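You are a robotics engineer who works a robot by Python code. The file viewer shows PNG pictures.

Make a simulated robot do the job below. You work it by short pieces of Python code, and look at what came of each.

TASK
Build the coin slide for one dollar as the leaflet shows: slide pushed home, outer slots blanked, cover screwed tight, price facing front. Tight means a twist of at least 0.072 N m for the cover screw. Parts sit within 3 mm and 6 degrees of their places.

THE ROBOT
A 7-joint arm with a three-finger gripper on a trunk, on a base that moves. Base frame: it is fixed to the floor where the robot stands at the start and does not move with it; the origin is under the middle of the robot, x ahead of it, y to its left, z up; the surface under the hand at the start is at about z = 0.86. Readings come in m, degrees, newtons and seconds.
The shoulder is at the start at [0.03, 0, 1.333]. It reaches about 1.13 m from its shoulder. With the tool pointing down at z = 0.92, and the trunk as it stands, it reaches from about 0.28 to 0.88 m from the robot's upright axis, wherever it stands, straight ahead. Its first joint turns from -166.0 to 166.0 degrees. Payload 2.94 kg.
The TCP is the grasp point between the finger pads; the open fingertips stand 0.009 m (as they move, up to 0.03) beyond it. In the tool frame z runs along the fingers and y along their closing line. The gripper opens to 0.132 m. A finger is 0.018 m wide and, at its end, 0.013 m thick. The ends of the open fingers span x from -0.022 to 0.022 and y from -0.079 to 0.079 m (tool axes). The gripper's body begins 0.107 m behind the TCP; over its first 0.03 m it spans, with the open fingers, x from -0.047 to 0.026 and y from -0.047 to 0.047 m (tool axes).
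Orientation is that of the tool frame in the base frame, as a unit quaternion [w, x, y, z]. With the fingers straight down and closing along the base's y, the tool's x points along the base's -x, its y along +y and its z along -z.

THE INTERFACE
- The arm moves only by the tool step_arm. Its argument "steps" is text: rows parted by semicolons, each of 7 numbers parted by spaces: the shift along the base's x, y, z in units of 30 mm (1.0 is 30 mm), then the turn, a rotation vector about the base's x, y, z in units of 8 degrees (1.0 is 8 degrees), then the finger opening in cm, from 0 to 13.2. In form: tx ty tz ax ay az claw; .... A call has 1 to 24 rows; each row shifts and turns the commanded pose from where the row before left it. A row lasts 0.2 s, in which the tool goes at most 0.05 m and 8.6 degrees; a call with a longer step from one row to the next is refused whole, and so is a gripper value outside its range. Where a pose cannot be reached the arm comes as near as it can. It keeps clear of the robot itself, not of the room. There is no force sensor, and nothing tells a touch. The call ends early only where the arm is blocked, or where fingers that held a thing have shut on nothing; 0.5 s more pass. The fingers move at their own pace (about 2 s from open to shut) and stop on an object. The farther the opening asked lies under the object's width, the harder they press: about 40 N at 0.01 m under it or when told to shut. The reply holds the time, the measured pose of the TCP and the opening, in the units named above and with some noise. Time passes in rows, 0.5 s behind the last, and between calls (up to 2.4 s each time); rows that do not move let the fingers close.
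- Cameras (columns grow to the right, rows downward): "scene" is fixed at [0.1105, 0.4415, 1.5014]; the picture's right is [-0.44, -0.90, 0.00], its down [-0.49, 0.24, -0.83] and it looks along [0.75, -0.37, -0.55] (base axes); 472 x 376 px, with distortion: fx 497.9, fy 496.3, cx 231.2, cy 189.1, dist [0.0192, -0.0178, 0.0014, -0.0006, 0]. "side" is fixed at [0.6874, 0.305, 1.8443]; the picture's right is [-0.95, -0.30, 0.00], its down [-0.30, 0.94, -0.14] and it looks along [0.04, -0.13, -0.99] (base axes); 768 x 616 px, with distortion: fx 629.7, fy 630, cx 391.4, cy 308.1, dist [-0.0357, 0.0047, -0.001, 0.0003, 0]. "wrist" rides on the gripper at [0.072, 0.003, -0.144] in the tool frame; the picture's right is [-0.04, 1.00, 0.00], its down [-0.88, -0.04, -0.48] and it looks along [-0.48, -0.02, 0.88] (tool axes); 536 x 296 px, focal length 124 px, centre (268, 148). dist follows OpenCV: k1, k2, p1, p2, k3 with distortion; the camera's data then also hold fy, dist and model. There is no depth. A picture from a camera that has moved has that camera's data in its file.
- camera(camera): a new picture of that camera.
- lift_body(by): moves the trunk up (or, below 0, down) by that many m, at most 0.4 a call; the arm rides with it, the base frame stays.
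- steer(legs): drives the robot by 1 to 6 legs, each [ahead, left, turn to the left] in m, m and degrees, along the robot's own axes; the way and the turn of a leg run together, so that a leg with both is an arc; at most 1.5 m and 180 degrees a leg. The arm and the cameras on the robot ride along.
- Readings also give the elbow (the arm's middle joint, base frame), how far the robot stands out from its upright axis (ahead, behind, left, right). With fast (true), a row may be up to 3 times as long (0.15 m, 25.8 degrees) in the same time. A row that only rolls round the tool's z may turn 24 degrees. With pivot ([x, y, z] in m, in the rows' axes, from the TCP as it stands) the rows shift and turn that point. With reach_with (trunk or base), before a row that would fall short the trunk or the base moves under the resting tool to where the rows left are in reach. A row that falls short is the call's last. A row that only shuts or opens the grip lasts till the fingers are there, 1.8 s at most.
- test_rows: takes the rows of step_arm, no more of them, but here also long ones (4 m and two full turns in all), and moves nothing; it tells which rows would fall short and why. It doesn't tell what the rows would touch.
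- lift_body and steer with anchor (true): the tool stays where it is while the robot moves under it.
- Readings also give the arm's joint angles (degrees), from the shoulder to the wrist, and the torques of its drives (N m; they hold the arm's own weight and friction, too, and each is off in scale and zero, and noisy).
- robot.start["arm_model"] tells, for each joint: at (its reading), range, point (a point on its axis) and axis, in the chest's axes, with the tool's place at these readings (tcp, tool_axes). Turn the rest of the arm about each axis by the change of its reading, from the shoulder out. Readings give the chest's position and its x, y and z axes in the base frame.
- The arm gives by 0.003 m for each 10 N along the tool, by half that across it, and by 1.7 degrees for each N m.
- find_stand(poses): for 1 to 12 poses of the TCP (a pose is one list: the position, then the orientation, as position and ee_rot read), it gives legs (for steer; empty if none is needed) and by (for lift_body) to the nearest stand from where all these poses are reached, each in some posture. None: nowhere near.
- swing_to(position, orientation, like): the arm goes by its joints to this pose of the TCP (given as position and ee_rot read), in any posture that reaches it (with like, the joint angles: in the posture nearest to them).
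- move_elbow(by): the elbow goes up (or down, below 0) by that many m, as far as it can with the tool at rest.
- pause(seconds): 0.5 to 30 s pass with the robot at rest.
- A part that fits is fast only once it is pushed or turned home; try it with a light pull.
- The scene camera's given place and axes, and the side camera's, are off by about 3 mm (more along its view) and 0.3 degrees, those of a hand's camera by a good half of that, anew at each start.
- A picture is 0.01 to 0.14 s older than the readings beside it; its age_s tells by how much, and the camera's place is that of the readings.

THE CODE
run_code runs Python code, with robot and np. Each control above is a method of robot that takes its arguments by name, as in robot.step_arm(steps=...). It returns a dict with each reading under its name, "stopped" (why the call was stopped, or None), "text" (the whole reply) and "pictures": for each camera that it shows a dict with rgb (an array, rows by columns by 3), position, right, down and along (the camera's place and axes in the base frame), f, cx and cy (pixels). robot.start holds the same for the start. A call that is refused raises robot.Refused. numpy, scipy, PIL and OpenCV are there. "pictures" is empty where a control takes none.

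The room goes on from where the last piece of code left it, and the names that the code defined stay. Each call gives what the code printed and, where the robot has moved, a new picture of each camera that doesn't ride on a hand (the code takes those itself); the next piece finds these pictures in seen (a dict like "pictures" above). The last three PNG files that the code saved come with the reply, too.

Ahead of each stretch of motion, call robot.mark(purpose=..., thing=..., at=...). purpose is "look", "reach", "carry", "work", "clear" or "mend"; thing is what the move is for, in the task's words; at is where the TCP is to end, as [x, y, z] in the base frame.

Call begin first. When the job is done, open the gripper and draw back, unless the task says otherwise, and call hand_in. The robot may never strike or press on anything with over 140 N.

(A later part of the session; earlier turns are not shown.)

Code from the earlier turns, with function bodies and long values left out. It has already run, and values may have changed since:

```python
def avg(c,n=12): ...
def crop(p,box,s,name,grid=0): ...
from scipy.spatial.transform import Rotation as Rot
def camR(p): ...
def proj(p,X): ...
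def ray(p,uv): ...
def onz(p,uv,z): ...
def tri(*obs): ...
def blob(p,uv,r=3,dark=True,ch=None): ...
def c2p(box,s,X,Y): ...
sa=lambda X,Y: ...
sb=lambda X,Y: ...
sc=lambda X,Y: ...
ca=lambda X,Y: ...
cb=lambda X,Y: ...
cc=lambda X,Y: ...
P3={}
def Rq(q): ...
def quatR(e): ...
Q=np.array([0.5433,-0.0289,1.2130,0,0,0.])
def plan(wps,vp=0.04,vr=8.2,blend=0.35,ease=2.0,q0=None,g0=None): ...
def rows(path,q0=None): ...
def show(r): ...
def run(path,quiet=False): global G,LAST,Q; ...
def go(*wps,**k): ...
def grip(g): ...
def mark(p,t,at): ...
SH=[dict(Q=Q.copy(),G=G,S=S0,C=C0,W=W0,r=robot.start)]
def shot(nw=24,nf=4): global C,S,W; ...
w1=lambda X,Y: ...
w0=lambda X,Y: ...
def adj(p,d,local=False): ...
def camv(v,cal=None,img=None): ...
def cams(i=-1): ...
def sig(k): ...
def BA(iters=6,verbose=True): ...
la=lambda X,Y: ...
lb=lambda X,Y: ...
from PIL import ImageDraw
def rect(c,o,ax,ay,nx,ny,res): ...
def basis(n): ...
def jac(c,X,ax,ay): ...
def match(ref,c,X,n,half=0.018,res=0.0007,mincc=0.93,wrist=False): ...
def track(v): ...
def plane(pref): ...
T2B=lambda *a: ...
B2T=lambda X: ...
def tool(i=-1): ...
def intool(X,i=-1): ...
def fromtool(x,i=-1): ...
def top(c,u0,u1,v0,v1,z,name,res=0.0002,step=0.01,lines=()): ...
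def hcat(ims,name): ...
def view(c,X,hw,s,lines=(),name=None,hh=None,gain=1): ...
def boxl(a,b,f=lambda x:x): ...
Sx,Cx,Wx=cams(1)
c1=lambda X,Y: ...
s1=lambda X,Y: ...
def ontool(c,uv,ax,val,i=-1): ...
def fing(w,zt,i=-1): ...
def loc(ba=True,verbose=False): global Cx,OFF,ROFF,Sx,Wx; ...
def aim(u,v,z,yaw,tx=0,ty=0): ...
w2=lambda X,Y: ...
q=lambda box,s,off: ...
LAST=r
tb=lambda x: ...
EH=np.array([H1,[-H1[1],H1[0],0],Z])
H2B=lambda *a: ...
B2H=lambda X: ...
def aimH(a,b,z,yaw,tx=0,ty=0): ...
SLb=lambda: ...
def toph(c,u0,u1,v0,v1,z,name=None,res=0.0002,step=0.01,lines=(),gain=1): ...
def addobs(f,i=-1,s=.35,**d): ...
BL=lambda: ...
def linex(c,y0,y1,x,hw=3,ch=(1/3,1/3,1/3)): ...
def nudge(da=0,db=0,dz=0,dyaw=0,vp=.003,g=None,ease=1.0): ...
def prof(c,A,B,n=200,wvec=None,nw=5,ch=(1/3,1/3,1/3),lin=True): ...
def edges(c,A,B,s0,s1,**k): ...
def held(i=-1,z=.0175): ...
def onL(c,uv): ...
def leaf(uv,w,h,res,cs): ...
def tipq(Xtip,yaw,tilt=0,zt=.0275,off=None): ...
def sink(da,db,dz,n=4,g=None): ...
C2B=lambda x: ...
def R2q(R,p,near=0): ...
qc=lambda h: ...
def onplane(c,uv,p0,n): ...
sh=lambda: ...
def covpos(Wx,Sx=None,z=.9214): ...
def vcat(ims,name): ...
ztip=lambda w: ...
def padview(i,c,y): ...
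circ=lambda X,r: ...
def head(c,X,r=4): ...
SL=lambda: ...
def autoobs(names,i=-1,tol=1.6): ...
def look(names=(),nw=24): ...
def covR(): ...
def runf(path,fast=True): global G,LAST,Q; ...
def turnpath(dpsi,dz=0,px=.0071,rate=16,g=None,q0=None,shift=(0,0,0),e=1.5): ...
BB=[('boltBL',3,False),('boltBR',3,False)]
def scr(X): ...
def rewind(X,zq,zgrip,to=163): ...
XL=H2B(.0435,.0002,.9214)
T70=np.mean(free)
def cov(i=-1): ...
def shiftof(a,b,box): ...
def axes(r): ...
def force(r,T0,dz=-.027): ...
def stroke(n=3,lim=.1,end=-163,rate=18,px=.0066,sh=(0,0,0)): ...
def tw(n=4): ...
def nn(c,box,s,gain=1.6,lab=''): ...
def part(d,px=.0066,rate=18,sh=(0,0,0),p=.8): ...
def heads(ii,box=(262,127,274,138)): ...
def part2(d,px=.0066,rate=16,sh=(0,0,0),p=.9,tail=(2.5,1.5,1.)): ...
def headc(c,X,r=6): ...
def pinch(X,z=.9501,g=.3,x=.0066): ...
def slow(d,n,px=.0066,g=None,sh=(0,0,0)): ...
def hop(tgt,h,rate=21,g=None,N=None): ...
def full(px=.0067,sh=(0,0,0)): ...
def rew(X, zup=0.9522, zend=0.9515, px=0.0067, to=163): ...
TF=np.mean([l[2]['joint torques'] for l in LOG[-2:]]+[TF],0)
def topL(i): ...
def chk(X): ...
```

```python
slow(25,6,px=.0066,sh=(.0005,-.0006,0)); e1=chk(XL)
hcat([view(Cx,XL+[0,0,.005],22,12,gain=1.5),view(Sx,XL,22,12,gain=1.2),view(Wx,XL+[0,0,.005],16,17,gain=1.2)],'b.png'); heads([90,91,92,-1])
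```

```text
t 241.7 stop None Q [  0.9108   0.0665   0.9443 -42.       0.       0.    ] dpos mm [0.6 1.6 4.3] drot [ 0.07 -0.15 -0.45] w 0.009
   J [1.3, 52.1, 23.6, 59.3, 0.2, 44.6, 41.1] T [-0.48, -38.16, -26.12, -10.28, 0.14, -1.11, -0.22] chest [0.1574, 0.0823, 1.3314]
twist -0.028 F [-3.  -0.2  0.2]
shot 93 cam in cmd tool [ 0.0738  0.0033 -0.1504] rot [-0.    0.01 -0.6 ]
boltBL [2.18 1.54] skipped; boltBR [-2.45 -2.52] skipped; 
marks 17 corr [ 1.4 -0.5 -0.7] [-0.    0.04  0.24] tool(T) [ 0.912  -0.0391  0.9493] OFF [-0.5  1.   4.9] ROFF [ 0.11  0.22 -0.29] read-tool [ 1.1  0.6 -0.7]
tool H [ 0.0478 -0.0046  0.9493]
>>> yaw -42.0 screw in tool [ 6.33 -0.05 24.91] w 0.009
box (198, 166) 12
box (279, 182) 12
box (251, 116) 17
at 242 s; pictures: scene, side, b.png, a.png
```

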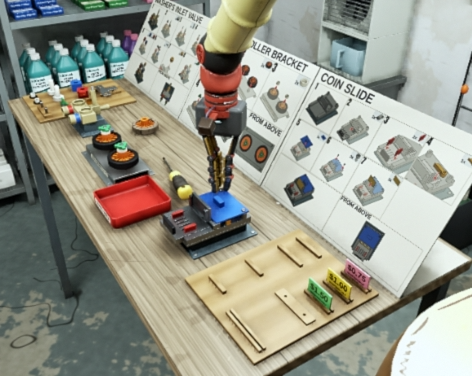

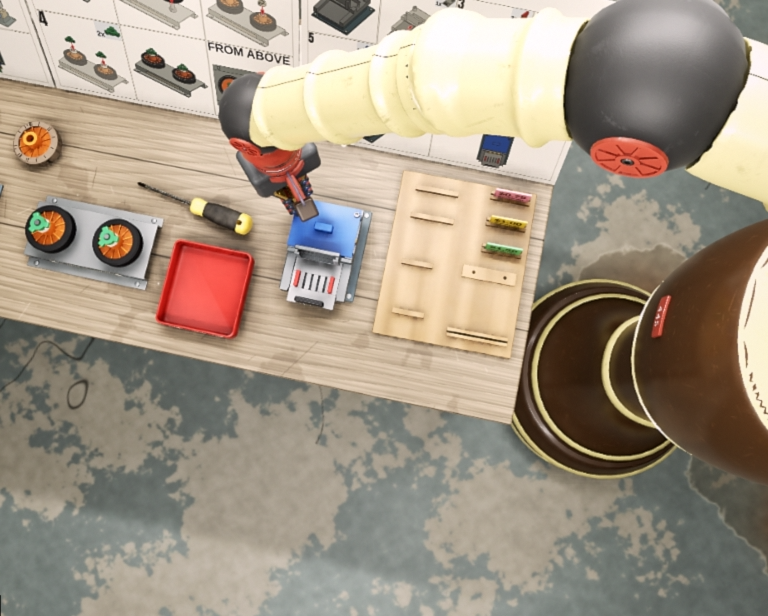

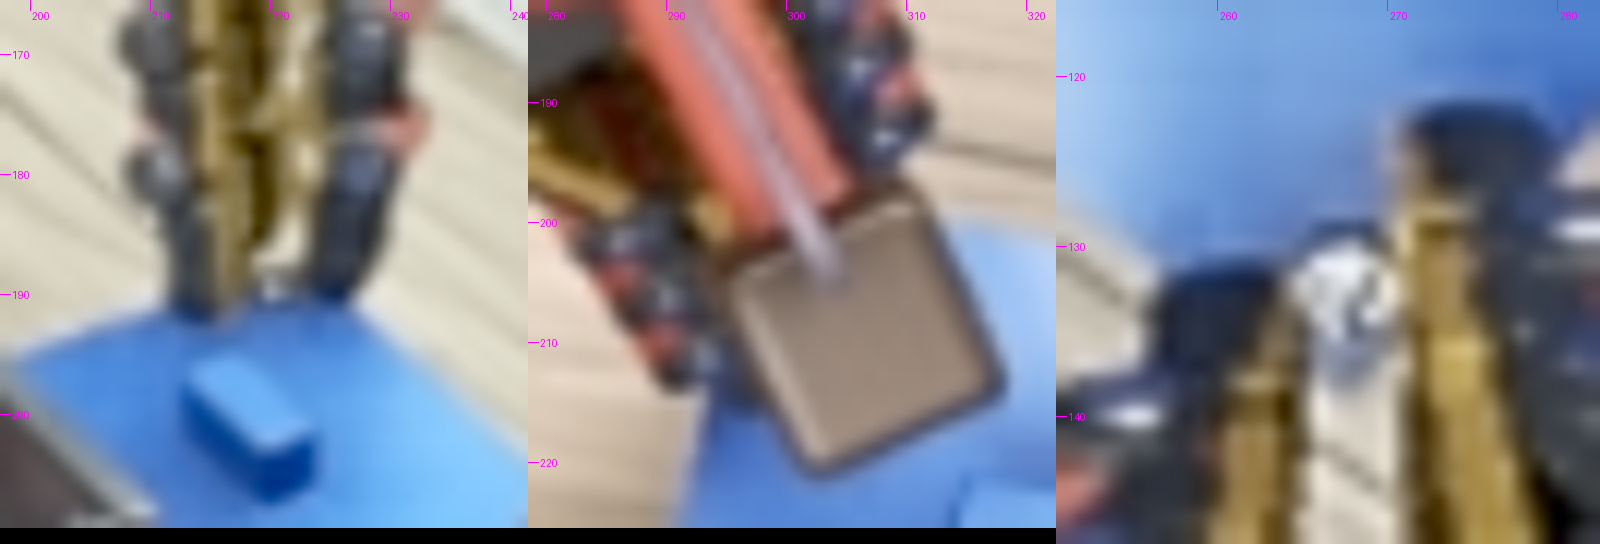

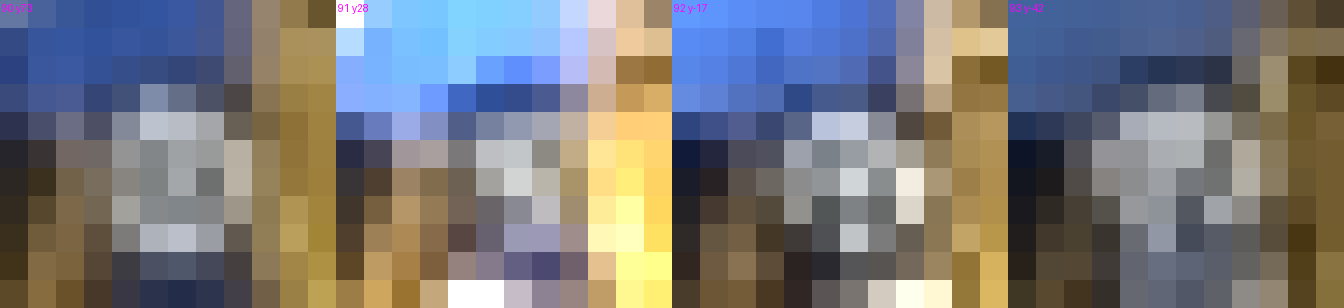

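```python
tq=[slow(1.2,3,px=.0068) for _ in range(4)]; print(np.round(tq,3),np.mean(tq)); e1=chk(XL)
```

```text
t 242.5 stop None Q [  0.9107   0.0664   0.9443 -43.2      0.       0.    ] dpos mm [0.6 1.6 4.3] drot [-0.21  0.08 -0.49] w 0.009
   J [1.2, 52.2, 23.6, 59.2, -0.1, 44.8, 42.6] T [0.16, -37.06, -24.95, -9.74, 0.07, -1.3, -0.24] chest [0.157, 0.0823, 1.3315]
twist -0.048 F [-3.6  0.2  2.7]
t 243.3 stop None Q [  0.9106   0.0663   0.9443 -44.4      0.       0.    ] dpos mm [0.5 1.6 4.3] drot [-0.15 -0.06 -0.52] w 0.0083
   J [1.3, 52.0, 23.7, 59.4, 0.0, 44.5, 43.7] T [-0.02, -38.06, -26.07, -10.59, 0.06, -1.2, -0.19] chest [0.1573, 0.0823, 1.3314]
twist 0.002 F [-3.3  0.2  0.4]
t 244.2 stop None Q [  0.9105   0.0662   0.9443 -45.6      0.       0.    ] dpos mm [0.6 1.6 4.3] drot [-0.21  0.09 -0.56] w 0.0083
   J [1.2, 52.1, 23.6, 59.3, -0.3, 44.6, 45.2] T [-0.01, -38.1, -25.94, -10.58, 0.07, -1.33, -0.22] chest [0.1573, 0.0823, 1.3314]
twist -0.028 F [-3.7  0.2  0.9]
t 244.9 stop None Q [  0.9104   0.0661   0.9443 -46.8      0.       0.    ] dpos mm [0.6 1.5 4.2] drot [ 0.09  0.21 -0.23] w 0.0083
   J [1.3, 52.1, 23.6, 59.3, 0.2, 44.8, 45.6] T [-0.49, -38.73, -25.91, -9.87, -0.02, -1.15, -0.12] chest [0.1575, 0.0824, 1.3314]
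twist 0.072 F [-3.1  0.3  0.5]
[-0.048  0.002 -0.028  0.072] -0.00022727272727270792
shot 94 cam in cmd tool [ 0.071   0.0043 -0.1497] rot [-0.    0.05 -0.2 ]
boltBL [1.65 1.28] skipped; boltBR [-3.88 -2.86] skipped; 
marks 25 corr [-1.1  0.8 -0.1] [-0.07  0.07  0.01] tool(T) [ 0.9117 -0.0396  0.9492] OFF [-0.4  0.9  4.9] ROFF [ 0.05  0.28 -0.12] read-tool [ 1.   0.6 -0.7]
tool H [ 0.0475 -0.005   0.9492]
>>> yaw -46.80000000000001 screw in tool [ 6.47  0.01 24.87] w 0.0083
at 245 s; pictures: scene, side
```

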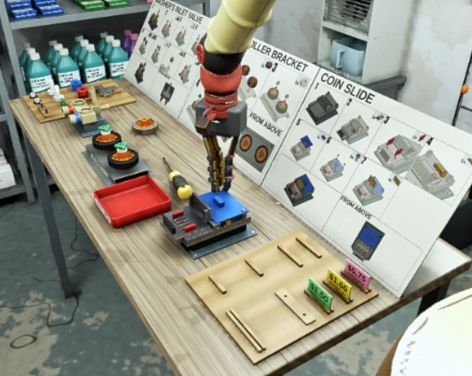

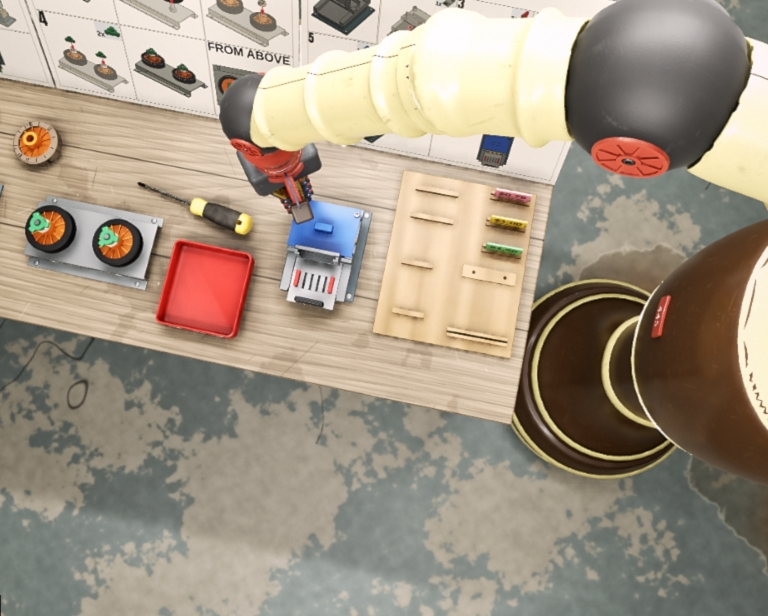

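```python
QP=Q.copy(); t=Q.copy(); t[:3]+=[-.0015,0,.005]
mark('work','cover screw',t)
go((t,None),vp=.002,ease=1); F=force(LAST,TF); print(F.round(1),LAST['position'])
if LAST['gripper_width']>.008:
    t[2]+=.004; go((t,None),vp=.002,ease=1); F=force(LAST,TF); print(F.round(1),LAST['position'])
e1=chk(XL)
```

```text
t 245.7 stop None Q [  0.9089   0.0661   0.9493 -46.8      0.       0.    ] dpos mm [ 2.1  1.5 -0.8] drot [ 0.26  0.01 -0.23] w 0.0083
   J [1.3, 51.6, 23.9, 59.8, 0.2, 44.3, 45.7] T [-1.27, -44.65, -29.55, -11.51, 0.11, -0.02, -0.18] chest [0.1604, 0.0812, 1.3309]
[  0.8  -0.5 -10.2] [0.911, 0.0676, 0.9485]
t 246.4 stop None Q [  0.9089   0.0661   0.9533 -46.8      0.       0.    ] dpos mm [ 2.1  1.6 -4.7] drot [-0.3  -0.12 -0.38] w 0.0083
   J [1.2, 51.0, 24.2, 60.4, -0.2, 43.8, 46.0] T [-0.99, -50.17, -32.76, -12.9, 0.31, 0.85, -0.18] chest [0.1636, 0.0806, 1.3314]
[  3.9  -1.2 -19.6] [0.911, 0.0677, 0.9486]
shot 95 cam in cmd tool [ 0.0733  0.0052 -0.1408] rot [-0.21 -0.17 -0.29]
boltBL [1.76 1.53] skipped; boltBR [-3.77 -2.43] skipped; 
marks 24 corr [ 0.6 -0.9 -0.4] [-0.01  0.04 -0.02] tool(T) [ 0.9116 -0.0394  0.9493] OFF [ 1.   1.1 -4. ] ROFF [-0.09  0.03 -0.24] read-tool [ 1.1  0.5 -0.7]
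tool H [ 0.0474 -0.0048  0.9493]
>>> yaw -46.80000000000001 screw in tool [ 6.41 -0.07 24.94] w 0.0083
at 246 s; pictures: scene, side
```

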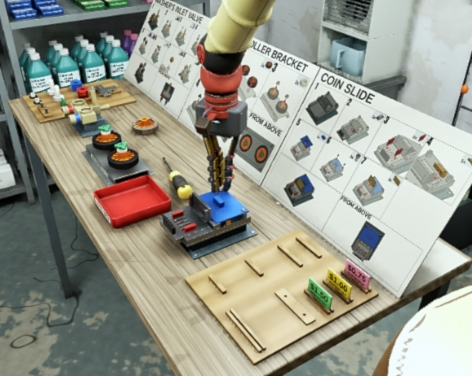

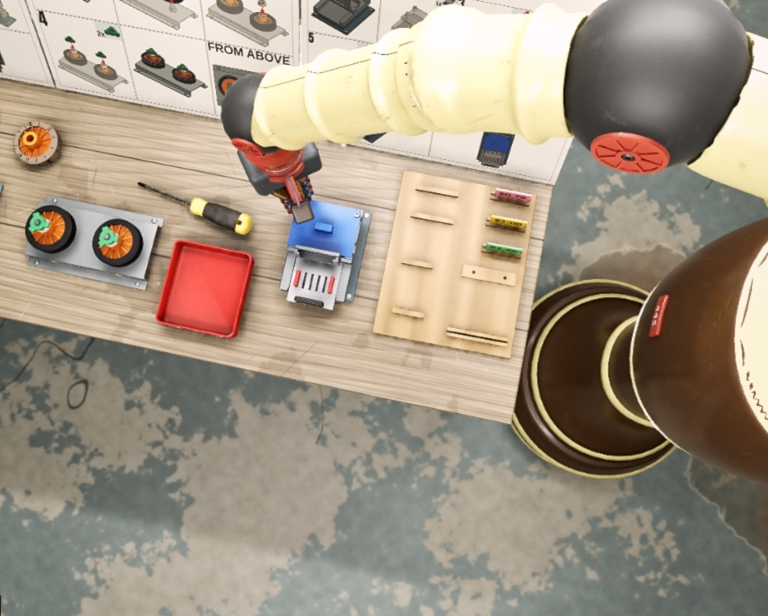

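```python
def rowedge(i,u0,u1,v0,v1,f):
    a=SH[i]['W']['rgbf'][v0:v1,u0:u1].mean(1); p=f(a); th=(p.max()+p.min())/2; k=np.where(np.diff(np.sign(p-th)))[0]; return (v0+k+(th-p[k])/(p[k+1]-p[k])).round(2)
for i in(79,80,81,90,91,92,93,94,95):
    print(i,round(SH[i]['Q'][3]),'head top',rowedge(i,267,269,127,133,lambda a:a[:,0]/a[:,2]),'finger',rowedge(i,274,277,119,125,lambda a:a[:,2]),'thumb',rowedge(i,259,262,128,134,lambda a:a[:,2]))
ims=[crop(np.clip(SH[i]['W']['rgbf'],0,255).astype(np.uint8),(255,118,281,141),12,'/tmp/_v.jpg',5) for i in(79,80,81,90,92,93,94,95)]
for im in ims: ImageDraw.Draw(im).line([(0,(132.5-118+.5)*12),(400,(132.5-118+.5)*12)],fill=(0,255,0))
vcat([hcat(ims[:4],'/tmp/x.jpg'),hcat(ims[4:],'/tmp/x.jpg')],'a.png')
```

```text
79 -52 head top [129.65] finger [121.63] thumb [130.95]
80 -77 head top [128.42] finger [121.6] thumb [131.15]
81 -82 head top [128.34] finger [121.65] thumb [131.25]
90 73 head top [129.68] finger [121.56] thumb [131.23]
91 28 head top [130.71] finger [121.67] thumb [131.17]
92 -17 head top [130.34] finger [121.66] thumb [131.26]
93 -42 head top [129.7] finger [121.65] thumb [131.06]
94 -47 head top [129.62] finger [121.65] thumb [131.13]
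95 -47 head top [129.58] finger [121.64] thumb [131.1]
at 246 s; pictures: a.png
```

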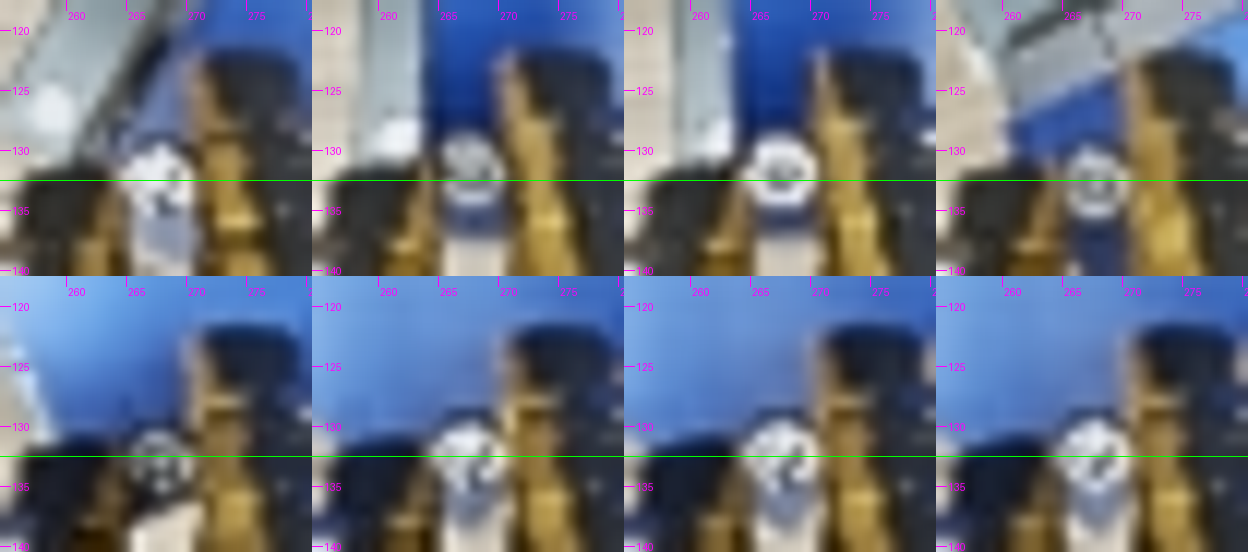

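```python
t=Q.copy(); t[2]=.9458; t[0]+=.0003
P=plan([(t,None)],vp=.004,ease=1)+turnpath(-20,0,rate=4.1,px=.0072,e=.5,q0=t,shift=(.0008,-.0013,0))
mark('work','cover screw',P[-1][0]); run(P); print('twist',LAST['joint torques'][6]-T70,force(LAST,TF).round(1)); e1=chk(XL)
print(rowedge(-1,267,269,126,132,lambda a:a[:,0]/a[:,2]))
ims=[crop(np.clip(SH[i]['W']['rgbf'],0,255).astype(np.uint8),(255,118,281,141),16,'/tmp/_v.jpg',5) for i in(95,-1)]
for im in ims: ImageDraw.Draw(im).line([(0,(132.5-118+.5)*16),(500,(132.5-118+.5)*16)],fill=(0,255,0))
hcat(ims+[view(Wx,H2B(0,.075,.93),36,10)],'a.png')
```

```text
t 248.6 stop None Q [  0.9079   0.0635   0.9458 -66.8      0.       0.    ] dpos mm [1.1 0.7 3.2] drot [ 0.    0.   -0.36] w 0.0088
   J [1.4, 51.6, 24.0, 59.8, 0.0, 44.3, 65.8] T [0.17, -40.7, -27.72, -11.2, 0.23, -0.92, -0.14] chest [0.1596, 0.0821, 1.3319]
twist 0.052272727272727276 [-2.3 -0.3 -3.6]
shot 96 cam in cmd tool [ 0.0725  0.0043 -0.1484] rot [-0.16  0.1  -0.41]
boltBL [-2.29  1.29] skipped; boltBR [9.42 6.08] skipped; 
marks 23 corr [ 0.   0.7 -0.1] [ 0.07 -0.08  0.03] tool(T) [ 0.9097 -0.0411  0.9496] OFF [0.3 1.8 3.8] ROFF [ 0.09  0.14 -0.31] read-tool [ 0.8 -1.1 -0.6]
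tool H [ 0.0455 -0.0066  0.9496]
>>> yaw -66.80000000000001 screw in tool [ 7.03  0.06 25.2 ] w 0.0088
[129.17]
box (210, 26) 10
at 249 s; pictures: scene, side, a.png
```

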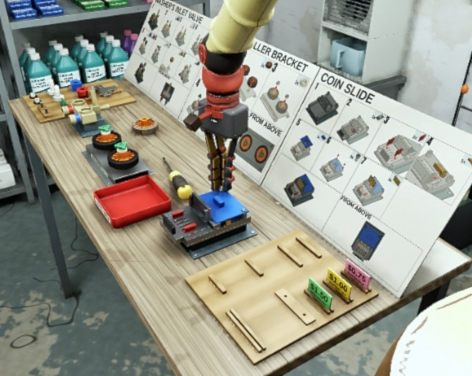

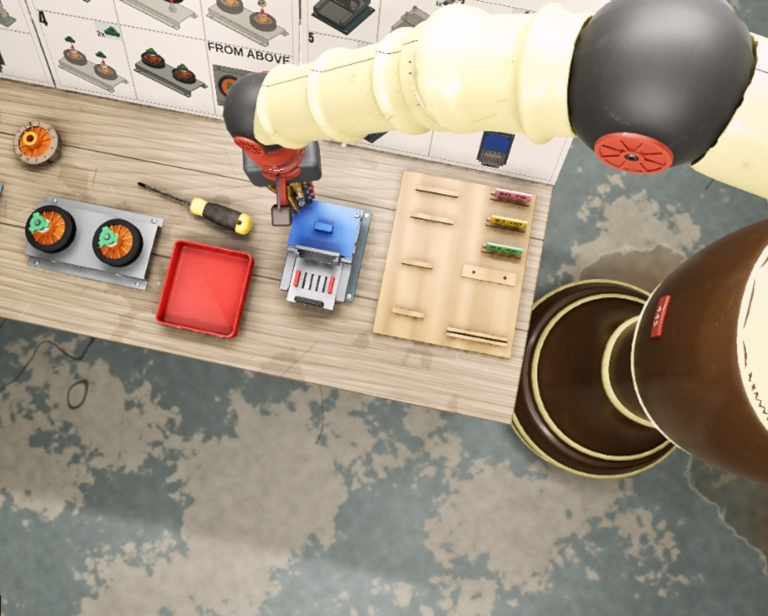

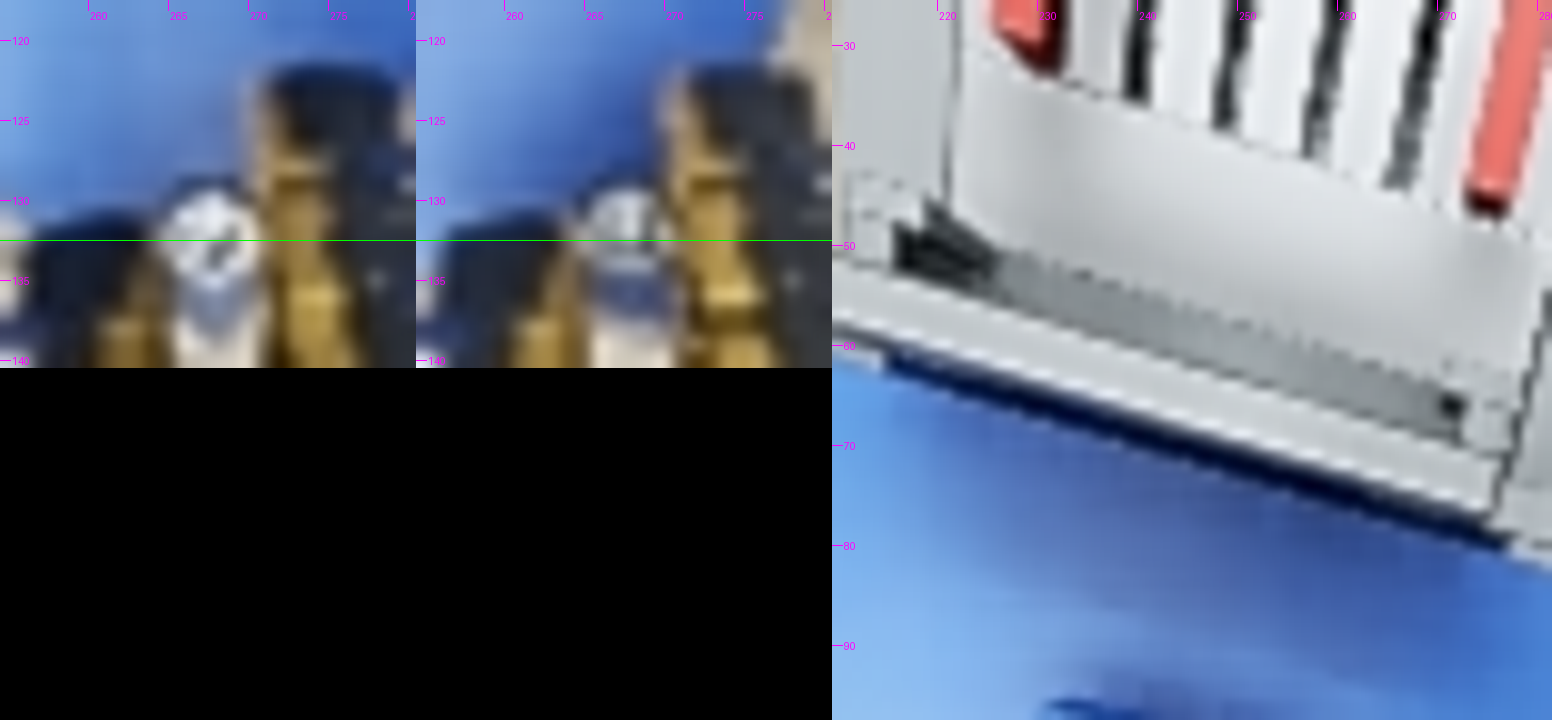

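```python
ii=[96,95,81,72,78,73,74,90]
ims=[toph(camv(i),-.042,.042,.060,.092,.935,res=.0001,step=.005) for i in ii]
for im,i in zip(ims,ii): ImageDraw.Draw(im).text((30,20),'shot %d cam %s'%(i,(B2H(camv(i)['position'])*1e3).round(0)),fill=(255,0,0))
vcat([hcat(ims[k:k+2],'/tmp/x.jpg') for k in(0,2,4,6)],'a.png')
for i in range(len(SH)): print(i,(B2H(camv(i)['position'])*1e3).round(0),end='; ')
```

```text
0 [-400.  -52. 1359.]; 1 [-230. -121. 1137.]; 2 [-229. -120. 1084.]; 3 [-229. -119. 1065.]; 4 [-230. -118. 1065.]; 5 [-223. -118. 1151.]; 6 [ -67.  -52. 1151.]; 7 [ -68.  267. 1085.]; 8 [ -67.  198. 1084.]; 9 [ -67.  146. 1084.]; 10 [ -68.  149. 1084.]; 11 [ -68.  145. 1085.]; 12 [-311.  140. 1075.]; 13 [-309.  143. 1054.]; 14 [  23.   39. 1100.]; 15 [  23.   38. 1091.]; 16 [  23.   38. 1091.]; 17 [  23.   38. 1091.]; 18 [  22.   37. 1093.]; 19 [  22.   38. 1088.]; 20 [  23.   38. 1080.]; 21 [  23.   38. 1080.]; 22 [  23.   38. 1080.]; 23 [  23.   38. 1082.]; 24 [  23.   38. 1080.]; 25 [-358.  142. 1054.]; 26 [ -30.   39. 1097.]; 27 [ -29.   39. 1094.]; 28 [ -28.   38. 1094.]; 29 [ -28.   39. 1090.]; 30 [ -28.   39. 1082.]; 31 [-272.  168. 1038.]; 32 [-272.  167. 1031.]; 33 [-121.   42. 1084.]; 34 [-121.   40. 1082.]; 35 [-120.   41. 1078.]; 36 [-120.   41. 1069.]; 37 [-178.  156. 1059.]; 38 [-178.  152. 1043.]; 39 [  -2.  -50. 1132.]; 40 [  -2.  -46. 1102.]; 41 [  -3.  -46. 1099.]; 42 [  -3.  -46. 1100.]; 43 [-200.  -18. 1058.]; 44 [-200.  -18. 1049.]; 45 [-201.  -16. 1050.]; 46 [ 106.  -29. 1111.]; 47 [ 104.  -29. 1105.]; 48 [ 104.  -29. 1098.]; 49 [ 104.  -29. 1096.]; 50 [  14.  -59. 1096.]; 51 [   5.   54. 1096.]; 52 [ 110.   10. 1095.]; 53 [ 110.   10. 1095.]; 54 [-251.  -18. 1059.]; 55 [-251.  -17. 1049.]; 56 [-251.  -17. 1049.]; 57 [  18.  -26. 1108.]; 58 [  18.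  -29. 1106.]; 59 [  19.  -28. 1104.]; 60 [  18.  -27. 1098.]; 61 [  24.   11. 1095.]; 62 [  18.  -28. 1096.]; 63 [  19.  -28. 1095.]; 64 [  24.   11. 1095.]; 65 [  24.   11. 1095.]; 66 [  19.  -28. 1097.]; 67 [  25.   11. 1096.]; 68 [  18.  -27. 1099.]; 69 [ -60.  -63. 1096.]; 70 [-101.  -33. 1096.]; 71 [ -64.   63. 1096.]; 72 [ -57.   65. 1096.]; 73 [  24.   11. 1095.]; 74 [  18.  -28. 1097.]; 75 [ -60.  -64. 1097.]; 76 [ -87.   51. 1098.]; 77 [ -88.   51. 1098.]; 78 [ -87.   50. 1098.]; 79 [ -76.   58. 1096.]; 80 [ -48.   66. 1095.]; 81 [ -43.   66. 1095.]; 82 [ 103.  -27. 1100.]; 83 [ 111.   10. 1095.]; 84 [ 104.  -30. 1097.]; 85 [ 109.   10. 1096.]; 86 [ 105.  -29. 1098.]; 87 [  -3.   47. 1095.]; 88 [ 109.   10. 1095.]; 89 [ 103.  -29. 1098.]; 90 [  15.  -60. 1095.]; 91 [ -20.  -22. 1095.]; 92 [ -18.   29. 1095.]; 93 [   2.   51. 1096.]; 94 [   6.   55. 1096.]; 95 [   6.   55. 1095.]; 96 [  27.   64. 1096.];
at 249 s; pictures: a.png
```

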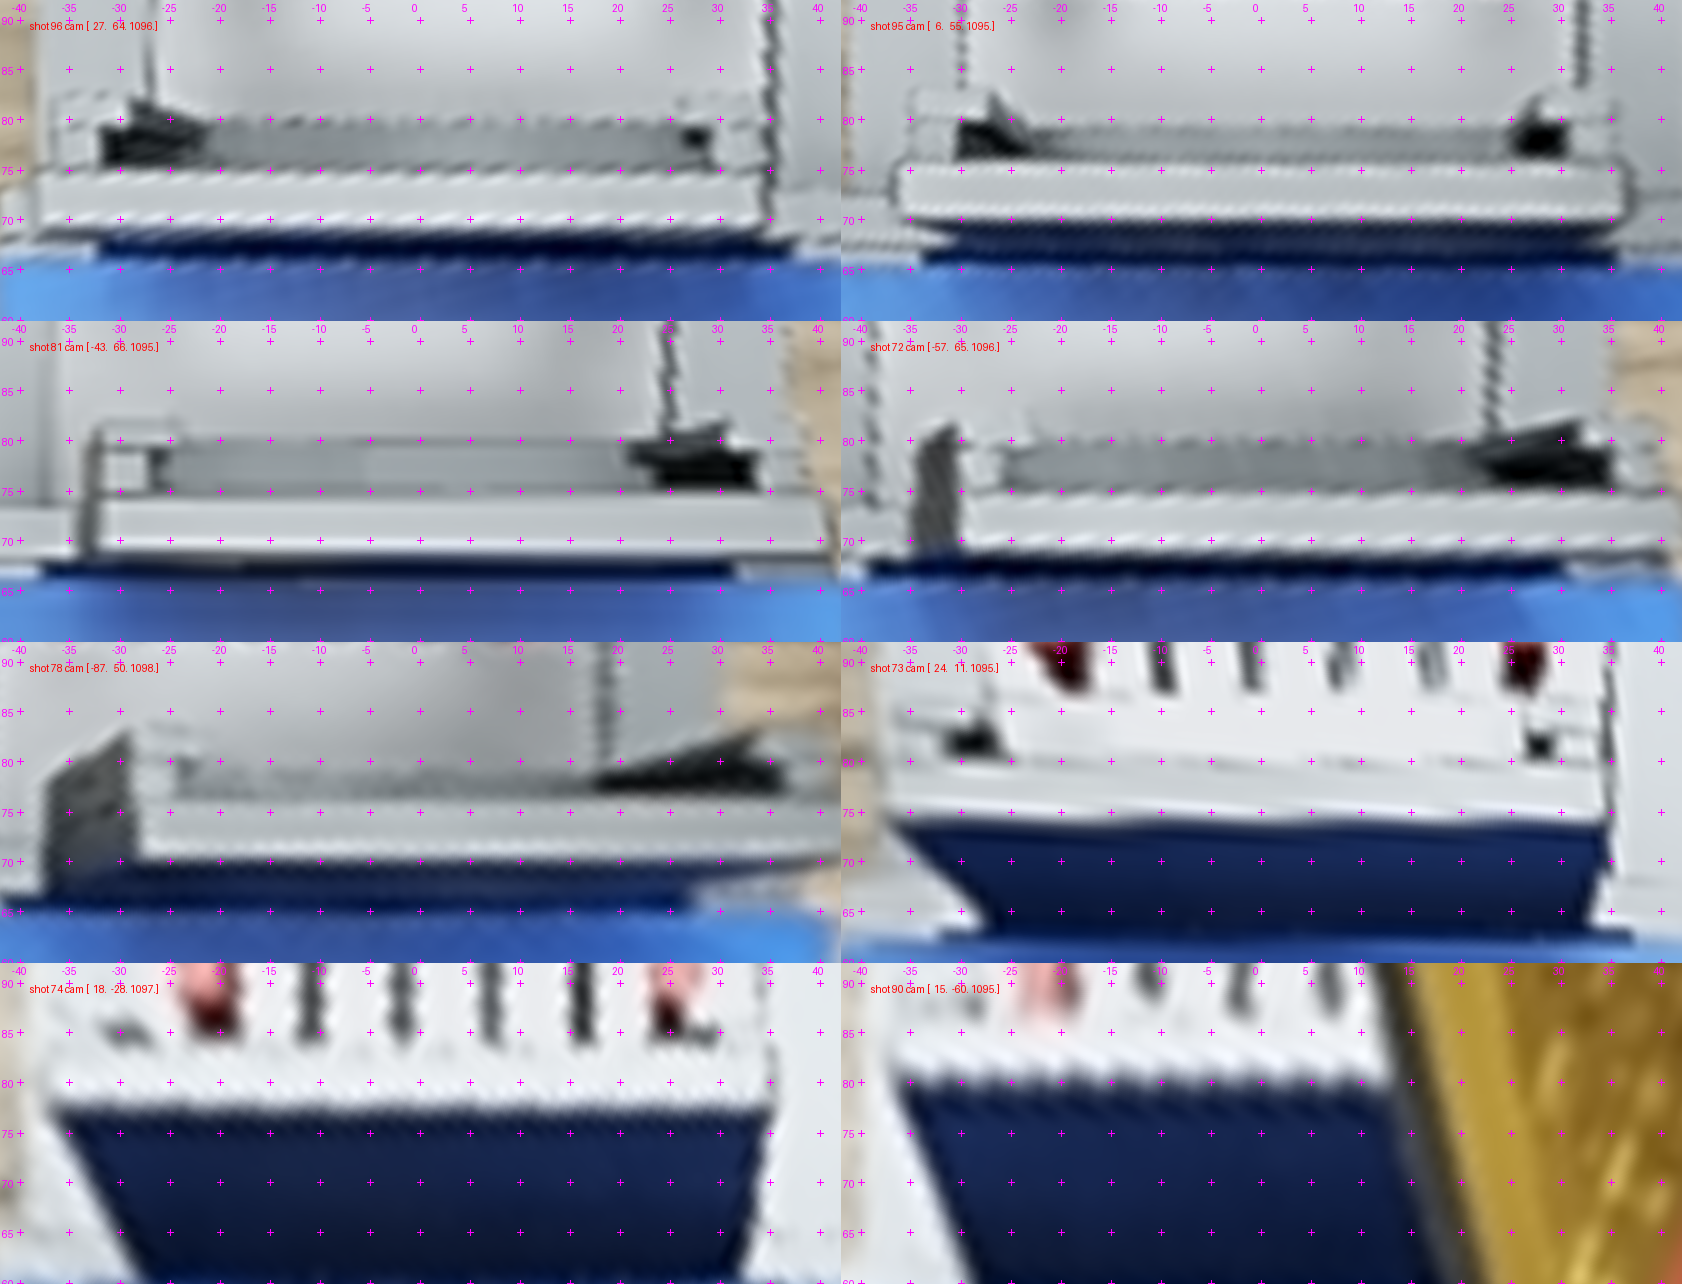

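```python
ii=[96,95,81,72,14,30,9,11]
ims=[toph(camv(i),-.040,.040,.062,.088,.945,res=.0001,step=.002 if 0 else .005) for i in ii]
for im,i in zip(ims,ii): ImageDraw.Draw(im).text((30,20),'shot %d cam %s'%(i,(B2H(camv(i)['position'])*1e3).round(0)),fill=(255,0,0))
vcat([hcat(ims[k:k+2],'/tmp/x.jpg') for k in(0,2,4,6)],'a.png')
k=dict(nw=9,ch=(1,1,1),lin=False)
for i in(96,95,94,93,81,80,79,72,71,14,19,26,30,73):
    c=camv(i)
    print(i,(B2H(c['position'])*1e3).round(0),'a-',edges(c,H2B(-.0315,.0762,.945),H2B(-.026,.0762,.945),-31.5,-26,wvec=EH[1]*.001,**k),'a+',edges(c,H2B(.0265,.0762,.945),H2B(.0325,.0762,.945),26.5,32.5,wvec=EH[1]*.001,**k),
      'b-',edges(c,H2B(-.0268,.071,.945),H2B(-.0268,.0805,.945),71,80.5,wvec=EH[0]*.0006,**k),'b+',edges(c,H2B(.028,.071,.945),H2B(.028,.0805,.945),71,80.5,wvec=EH[0]*.0006,**k),
      'wall',[edges(c,H2B(a,.0655,.9484),H2B(a,.071,.9484),65.5,71,wvec=EH[0]*.005,**k) for a in(-.022,.022)])
hcat([view(Cx,H2B(0,.075,.93),30,14,gain=1.7),view(cams(0)[1],(P3['yelA']+P3['yelB'])/2-[0,0,.015],30,14,gain=1.2)],'b.png')
print(B2T(P3['yelA']),B2T(P3['yelB']))
```

```text
96 [  27.   64. 1096.] a- [-28.24] a+ [29.03] b- [74.45 78.31] b+ [74.4  78.48] wall [array([68.66]), array([68.63])]
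95 [   6.   55. 1095.] a- [-28.26] a+ [28.98] b- [74.73 78.42] b+ [74.73 78.29] wall [array([68.82]), array([68.78])]
94 [   6.   55. 1096.] a- [-28.23] a+ [28.94] b- [74.73 78.25] b+ [74.63 78.24] wall [array([68.75]), array([68.68])]
93 [   2.   51. 1096.] a- [-28.16] a+ [29.05] b- [74.9  78.36] b+ [74.79 78.31] wall [array([68.79]), array([68.71])]
81 [ -43.   66. 1095.] a- [-28.32] a+ [28.67] b- [73.89 78.78] b+ [74.27 78.24] wall [array([68.64]), array([68.45])]
80 [ -48.   66. 1095.] a- [-28.22] a+ [29.12] b- [74.19 79.03] b+ [74.53 78.38] wall [array([68.63]), array([68.83])]
79 [ -76.   58. 1096.] a- [-27.92] a+ [29.09] b- [74.44 78.63] b+ [74.77 78.48] wall [array([68.76]), array([68.89])]
72 [ -57.   65. 1096.] a- [-28.16] a+ [29.32] b- [74.2  78.49] b+ [74.43 78.5 ] wall [array([68.62]), array([68.79])]
71 [ -64.   63. 1096.] a- [-28.16] a+ [29.15] b- [74.37 78.64] b+ [74.58 78.36] wall [array([68.7]), array([68.82])]
14 [  23.   39. 1100.] a- [-28.27] a+ [28.99] b- [75.09 78.35] b+ [74.85 79.37] wall [array([68.76]), array([68.94])]
19 [  22.   38. 1088.] a- [-27.8] a+ [29.25] b- [75.07 78.54] b+ [75.01 78.94] wall [array([69.24]), array([69.34])]
26 [ -30.   39. 1097.] a- [-28.25] a+ [28.96] b- [74.78 78.61] b+ [74.9  78.37] wall [array([68.78]), array([68.89])]
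30 [ -28.   39. 1082.] a- [-27.93] a+ [29.08] b- [74.83 78.61] b+ [75.06 78.57] wall [array([69.21]), array([68.9])]
73 [  24.   11. 1095.] a- [-28.07] a+ [28.95] b- [75.96 79.04] b+ [75.78 78.44] wall [array([69.05]), array([68.83])]
box (169, 178) 14
box (308, 252) 14
[ 0.6185 -0.0769  0.9064] [ 0.5623 -0.0771  0.9058]
at 249 s; pictures: a.png, b.png
```

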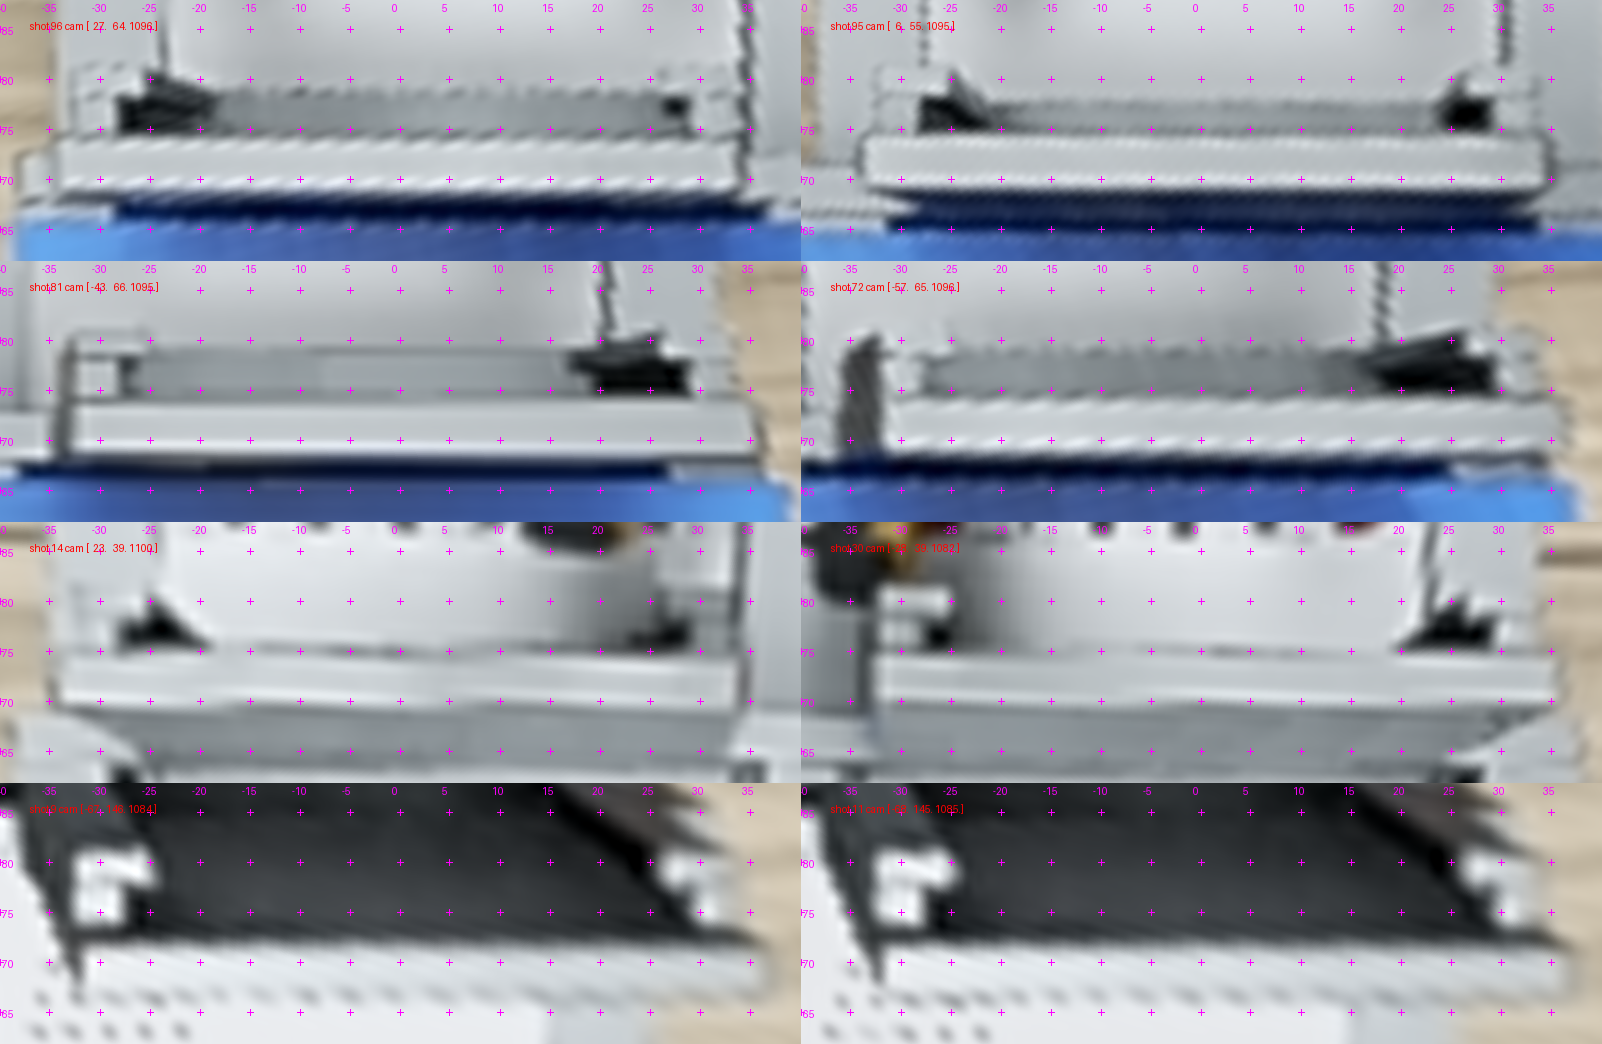

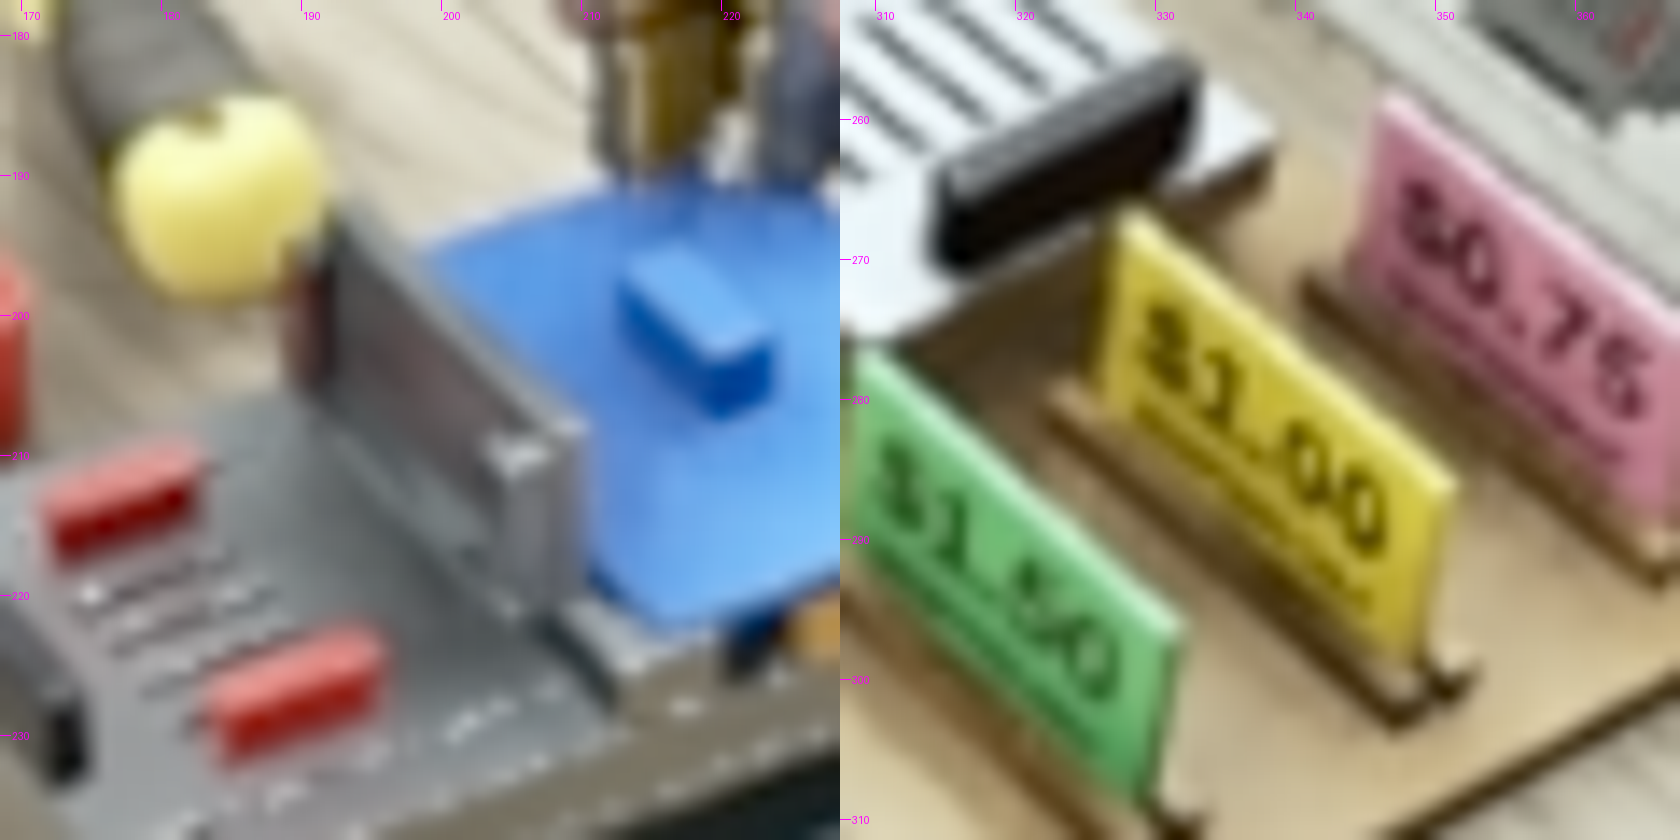

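```python
OFF=np.array([.001,.0005,.0045])
t=Q.copy(); t[2]+=.0015
mark('clear','cover screw',t); run([(t,1.6),(t,1.6)])
tgt=aim(.5904,-.077,.938,7.0)
mark('reach','price plate',tgt)
w1=Q.copy(); w1[2]=.985; w1[3]+=3
w2=np.array(aim(.5904,-.077,.985,7.0))
go((w1,1.6,.015),(w2,2.2,.042),(tgt,2.2,.016),blend=.6)
look()
PC=T2B(.5904,-.077,.906)
def platebox(C,yaw,h=.039,w=.028,th=.0015):
    R=Rot.from_euler('z',yaw,degrees=True).as_matrix(); return boxl([-w,-th,-h],[w,th,0],lambda x:x@R.T+C)
L=platebox(PC,6.7)
hcat([view(Cx,PC-[0,0,.012],28,11,lines=L),view(Sx,PC,28,11,lines=L),view(Wx,PC,28,11,lines=L,gain=1.2)],'a.png'); print(intool(PC)*1e3)
```

```text
t 249.5 stop None Q [  0.9079   0.0635   0.9473 -66.8      0.       0.    ] dpos mm [2.3 1.  4.5] drot [-0.1   0.06 -0.36] w 0.0166
   J [1.4, 52.2, 22.0, 61.2, -0.1, 44.2, 65.9] T [-0.25, -37.98, -24.68, -8.51, 0.02, -0.33, -0.14] chest [0.1594, 0.0819, 1.3319]
t 253.3 stop None Q [ 0.5944 -0.0081  0.9335  7.      0.      0.    ] dpos mm [ 1.4 -0.8  4.8] drot [-0.12  0.11 -0.46] w 0.0224
   J [12.1, 20.9, 42.6, 105.1, -0.7, 11.2, -18.0] T [-0.34, -22.79, -17.9, -2.3, -0.02, -0.36, -0.2] chest [0.1546, 0.0803, 1.3326]
shot 97 cam in cmd tool [ 0.072   0.0053 -0.1493] rot [-0.12  0.01 -0.45]

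marks 10 corr [ 0.6 -0.3  0.3] [-0.09 -0.09 -0.01] tool(T) [ 0.5895 -0.0766  0.9385] OFF [0.  0.8 5. ] ROFF [-0.27  0.12 -0.38] read-tool [ 1.4 -1.6 -0.2]
tool H [-0.2742 -0.0459  0.9385]
box (310, 253) 11
box (481, 190) 11
box (239, 106) 11
[-1.0171 -0.2645 32.4883]
at 253 s; pictures: scene, side, a.png
```

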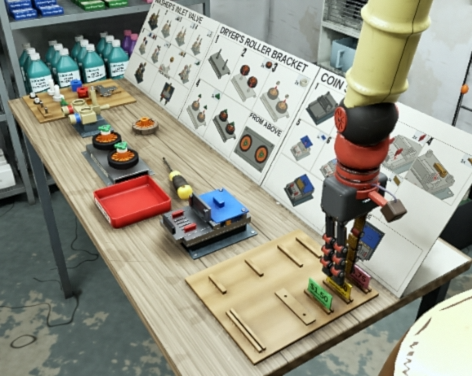

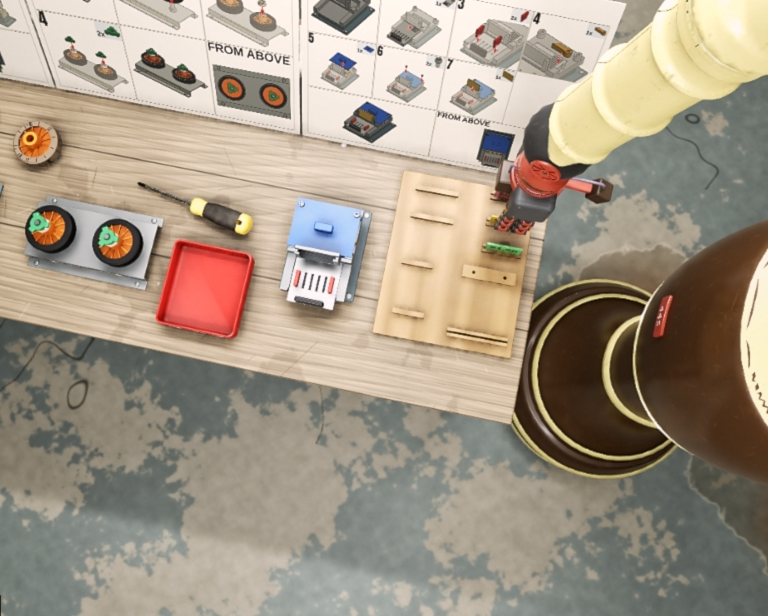

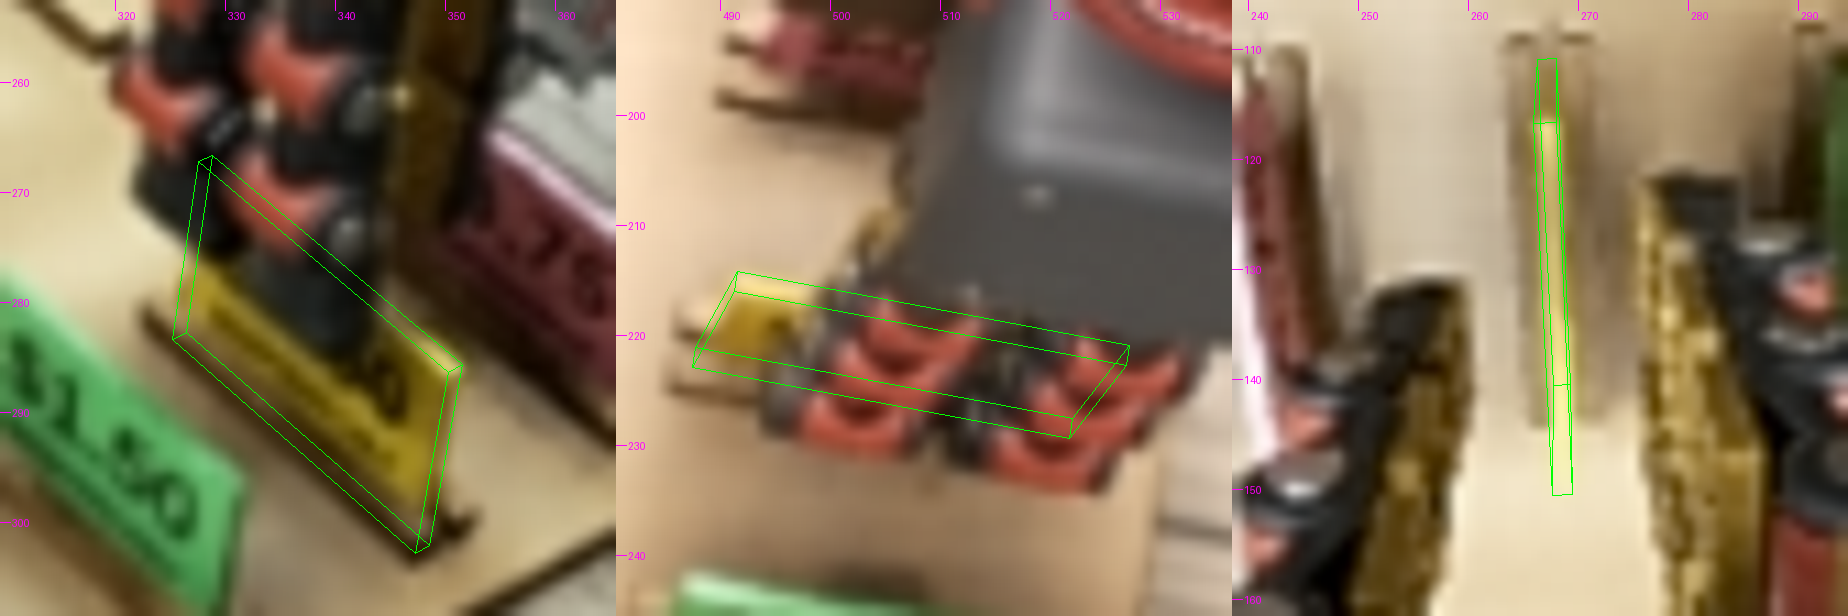

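```python
t=Q.copy(); t[2]-=.0158; t[1]-=.0002
mark('reach','price plate',t)
run(plan([(t,1.8)],vp=.006,ease=1.5)+[(t,0),(t,0)])
look()
hcat([view(Cx,PC-[0,0,.012],28,11,lines=L),view(Sx,PC,28,11,lines=L),view(Wx,PC,28,11,lines=L,gain=1.2)],'a.png'); print(intool(PC)*1e3)
```

```text
t 255.7 stop None Q [ 0.5944 -0.0083  0.9177  7.      0.      0.    ] dpos mm [ 2.3 -0.4  4.9] drot [-0.01  0.23 -0.35] w 0.0027
   J [12.3, 22.9, 43.2, 103.8, 0.2, 10.0, -19.2] T [-0.41, -23.46, -18.11, -2.35, 0.06, -0.21, -0.2] chest [0.1547, 0.0803, 1.3326]
shot 98 cam in cmd tool [ 0.071   0.0035 -0.151 ] rot [ 0.05  0.01 -0.42]

marks 10 corr [-0.4  0.2 -1.4] [-0.06 -0.    0.05] tool(T) [ 0.5895 -0.0773  0.9227] OFF [0.1 0.3 5. ] ROFF [-0.07  0.21 -0.29] read-tool [ 2.2 -0.7 -0.1]
tool H [-0.2742 -0.0467  0.9227]
box (310, 253) 11
box (481, 190) 11
box (240, 110) 11
[-0.9868  0.3188 16.6726]
at 256 s; pictures: scene, side, a.png
```

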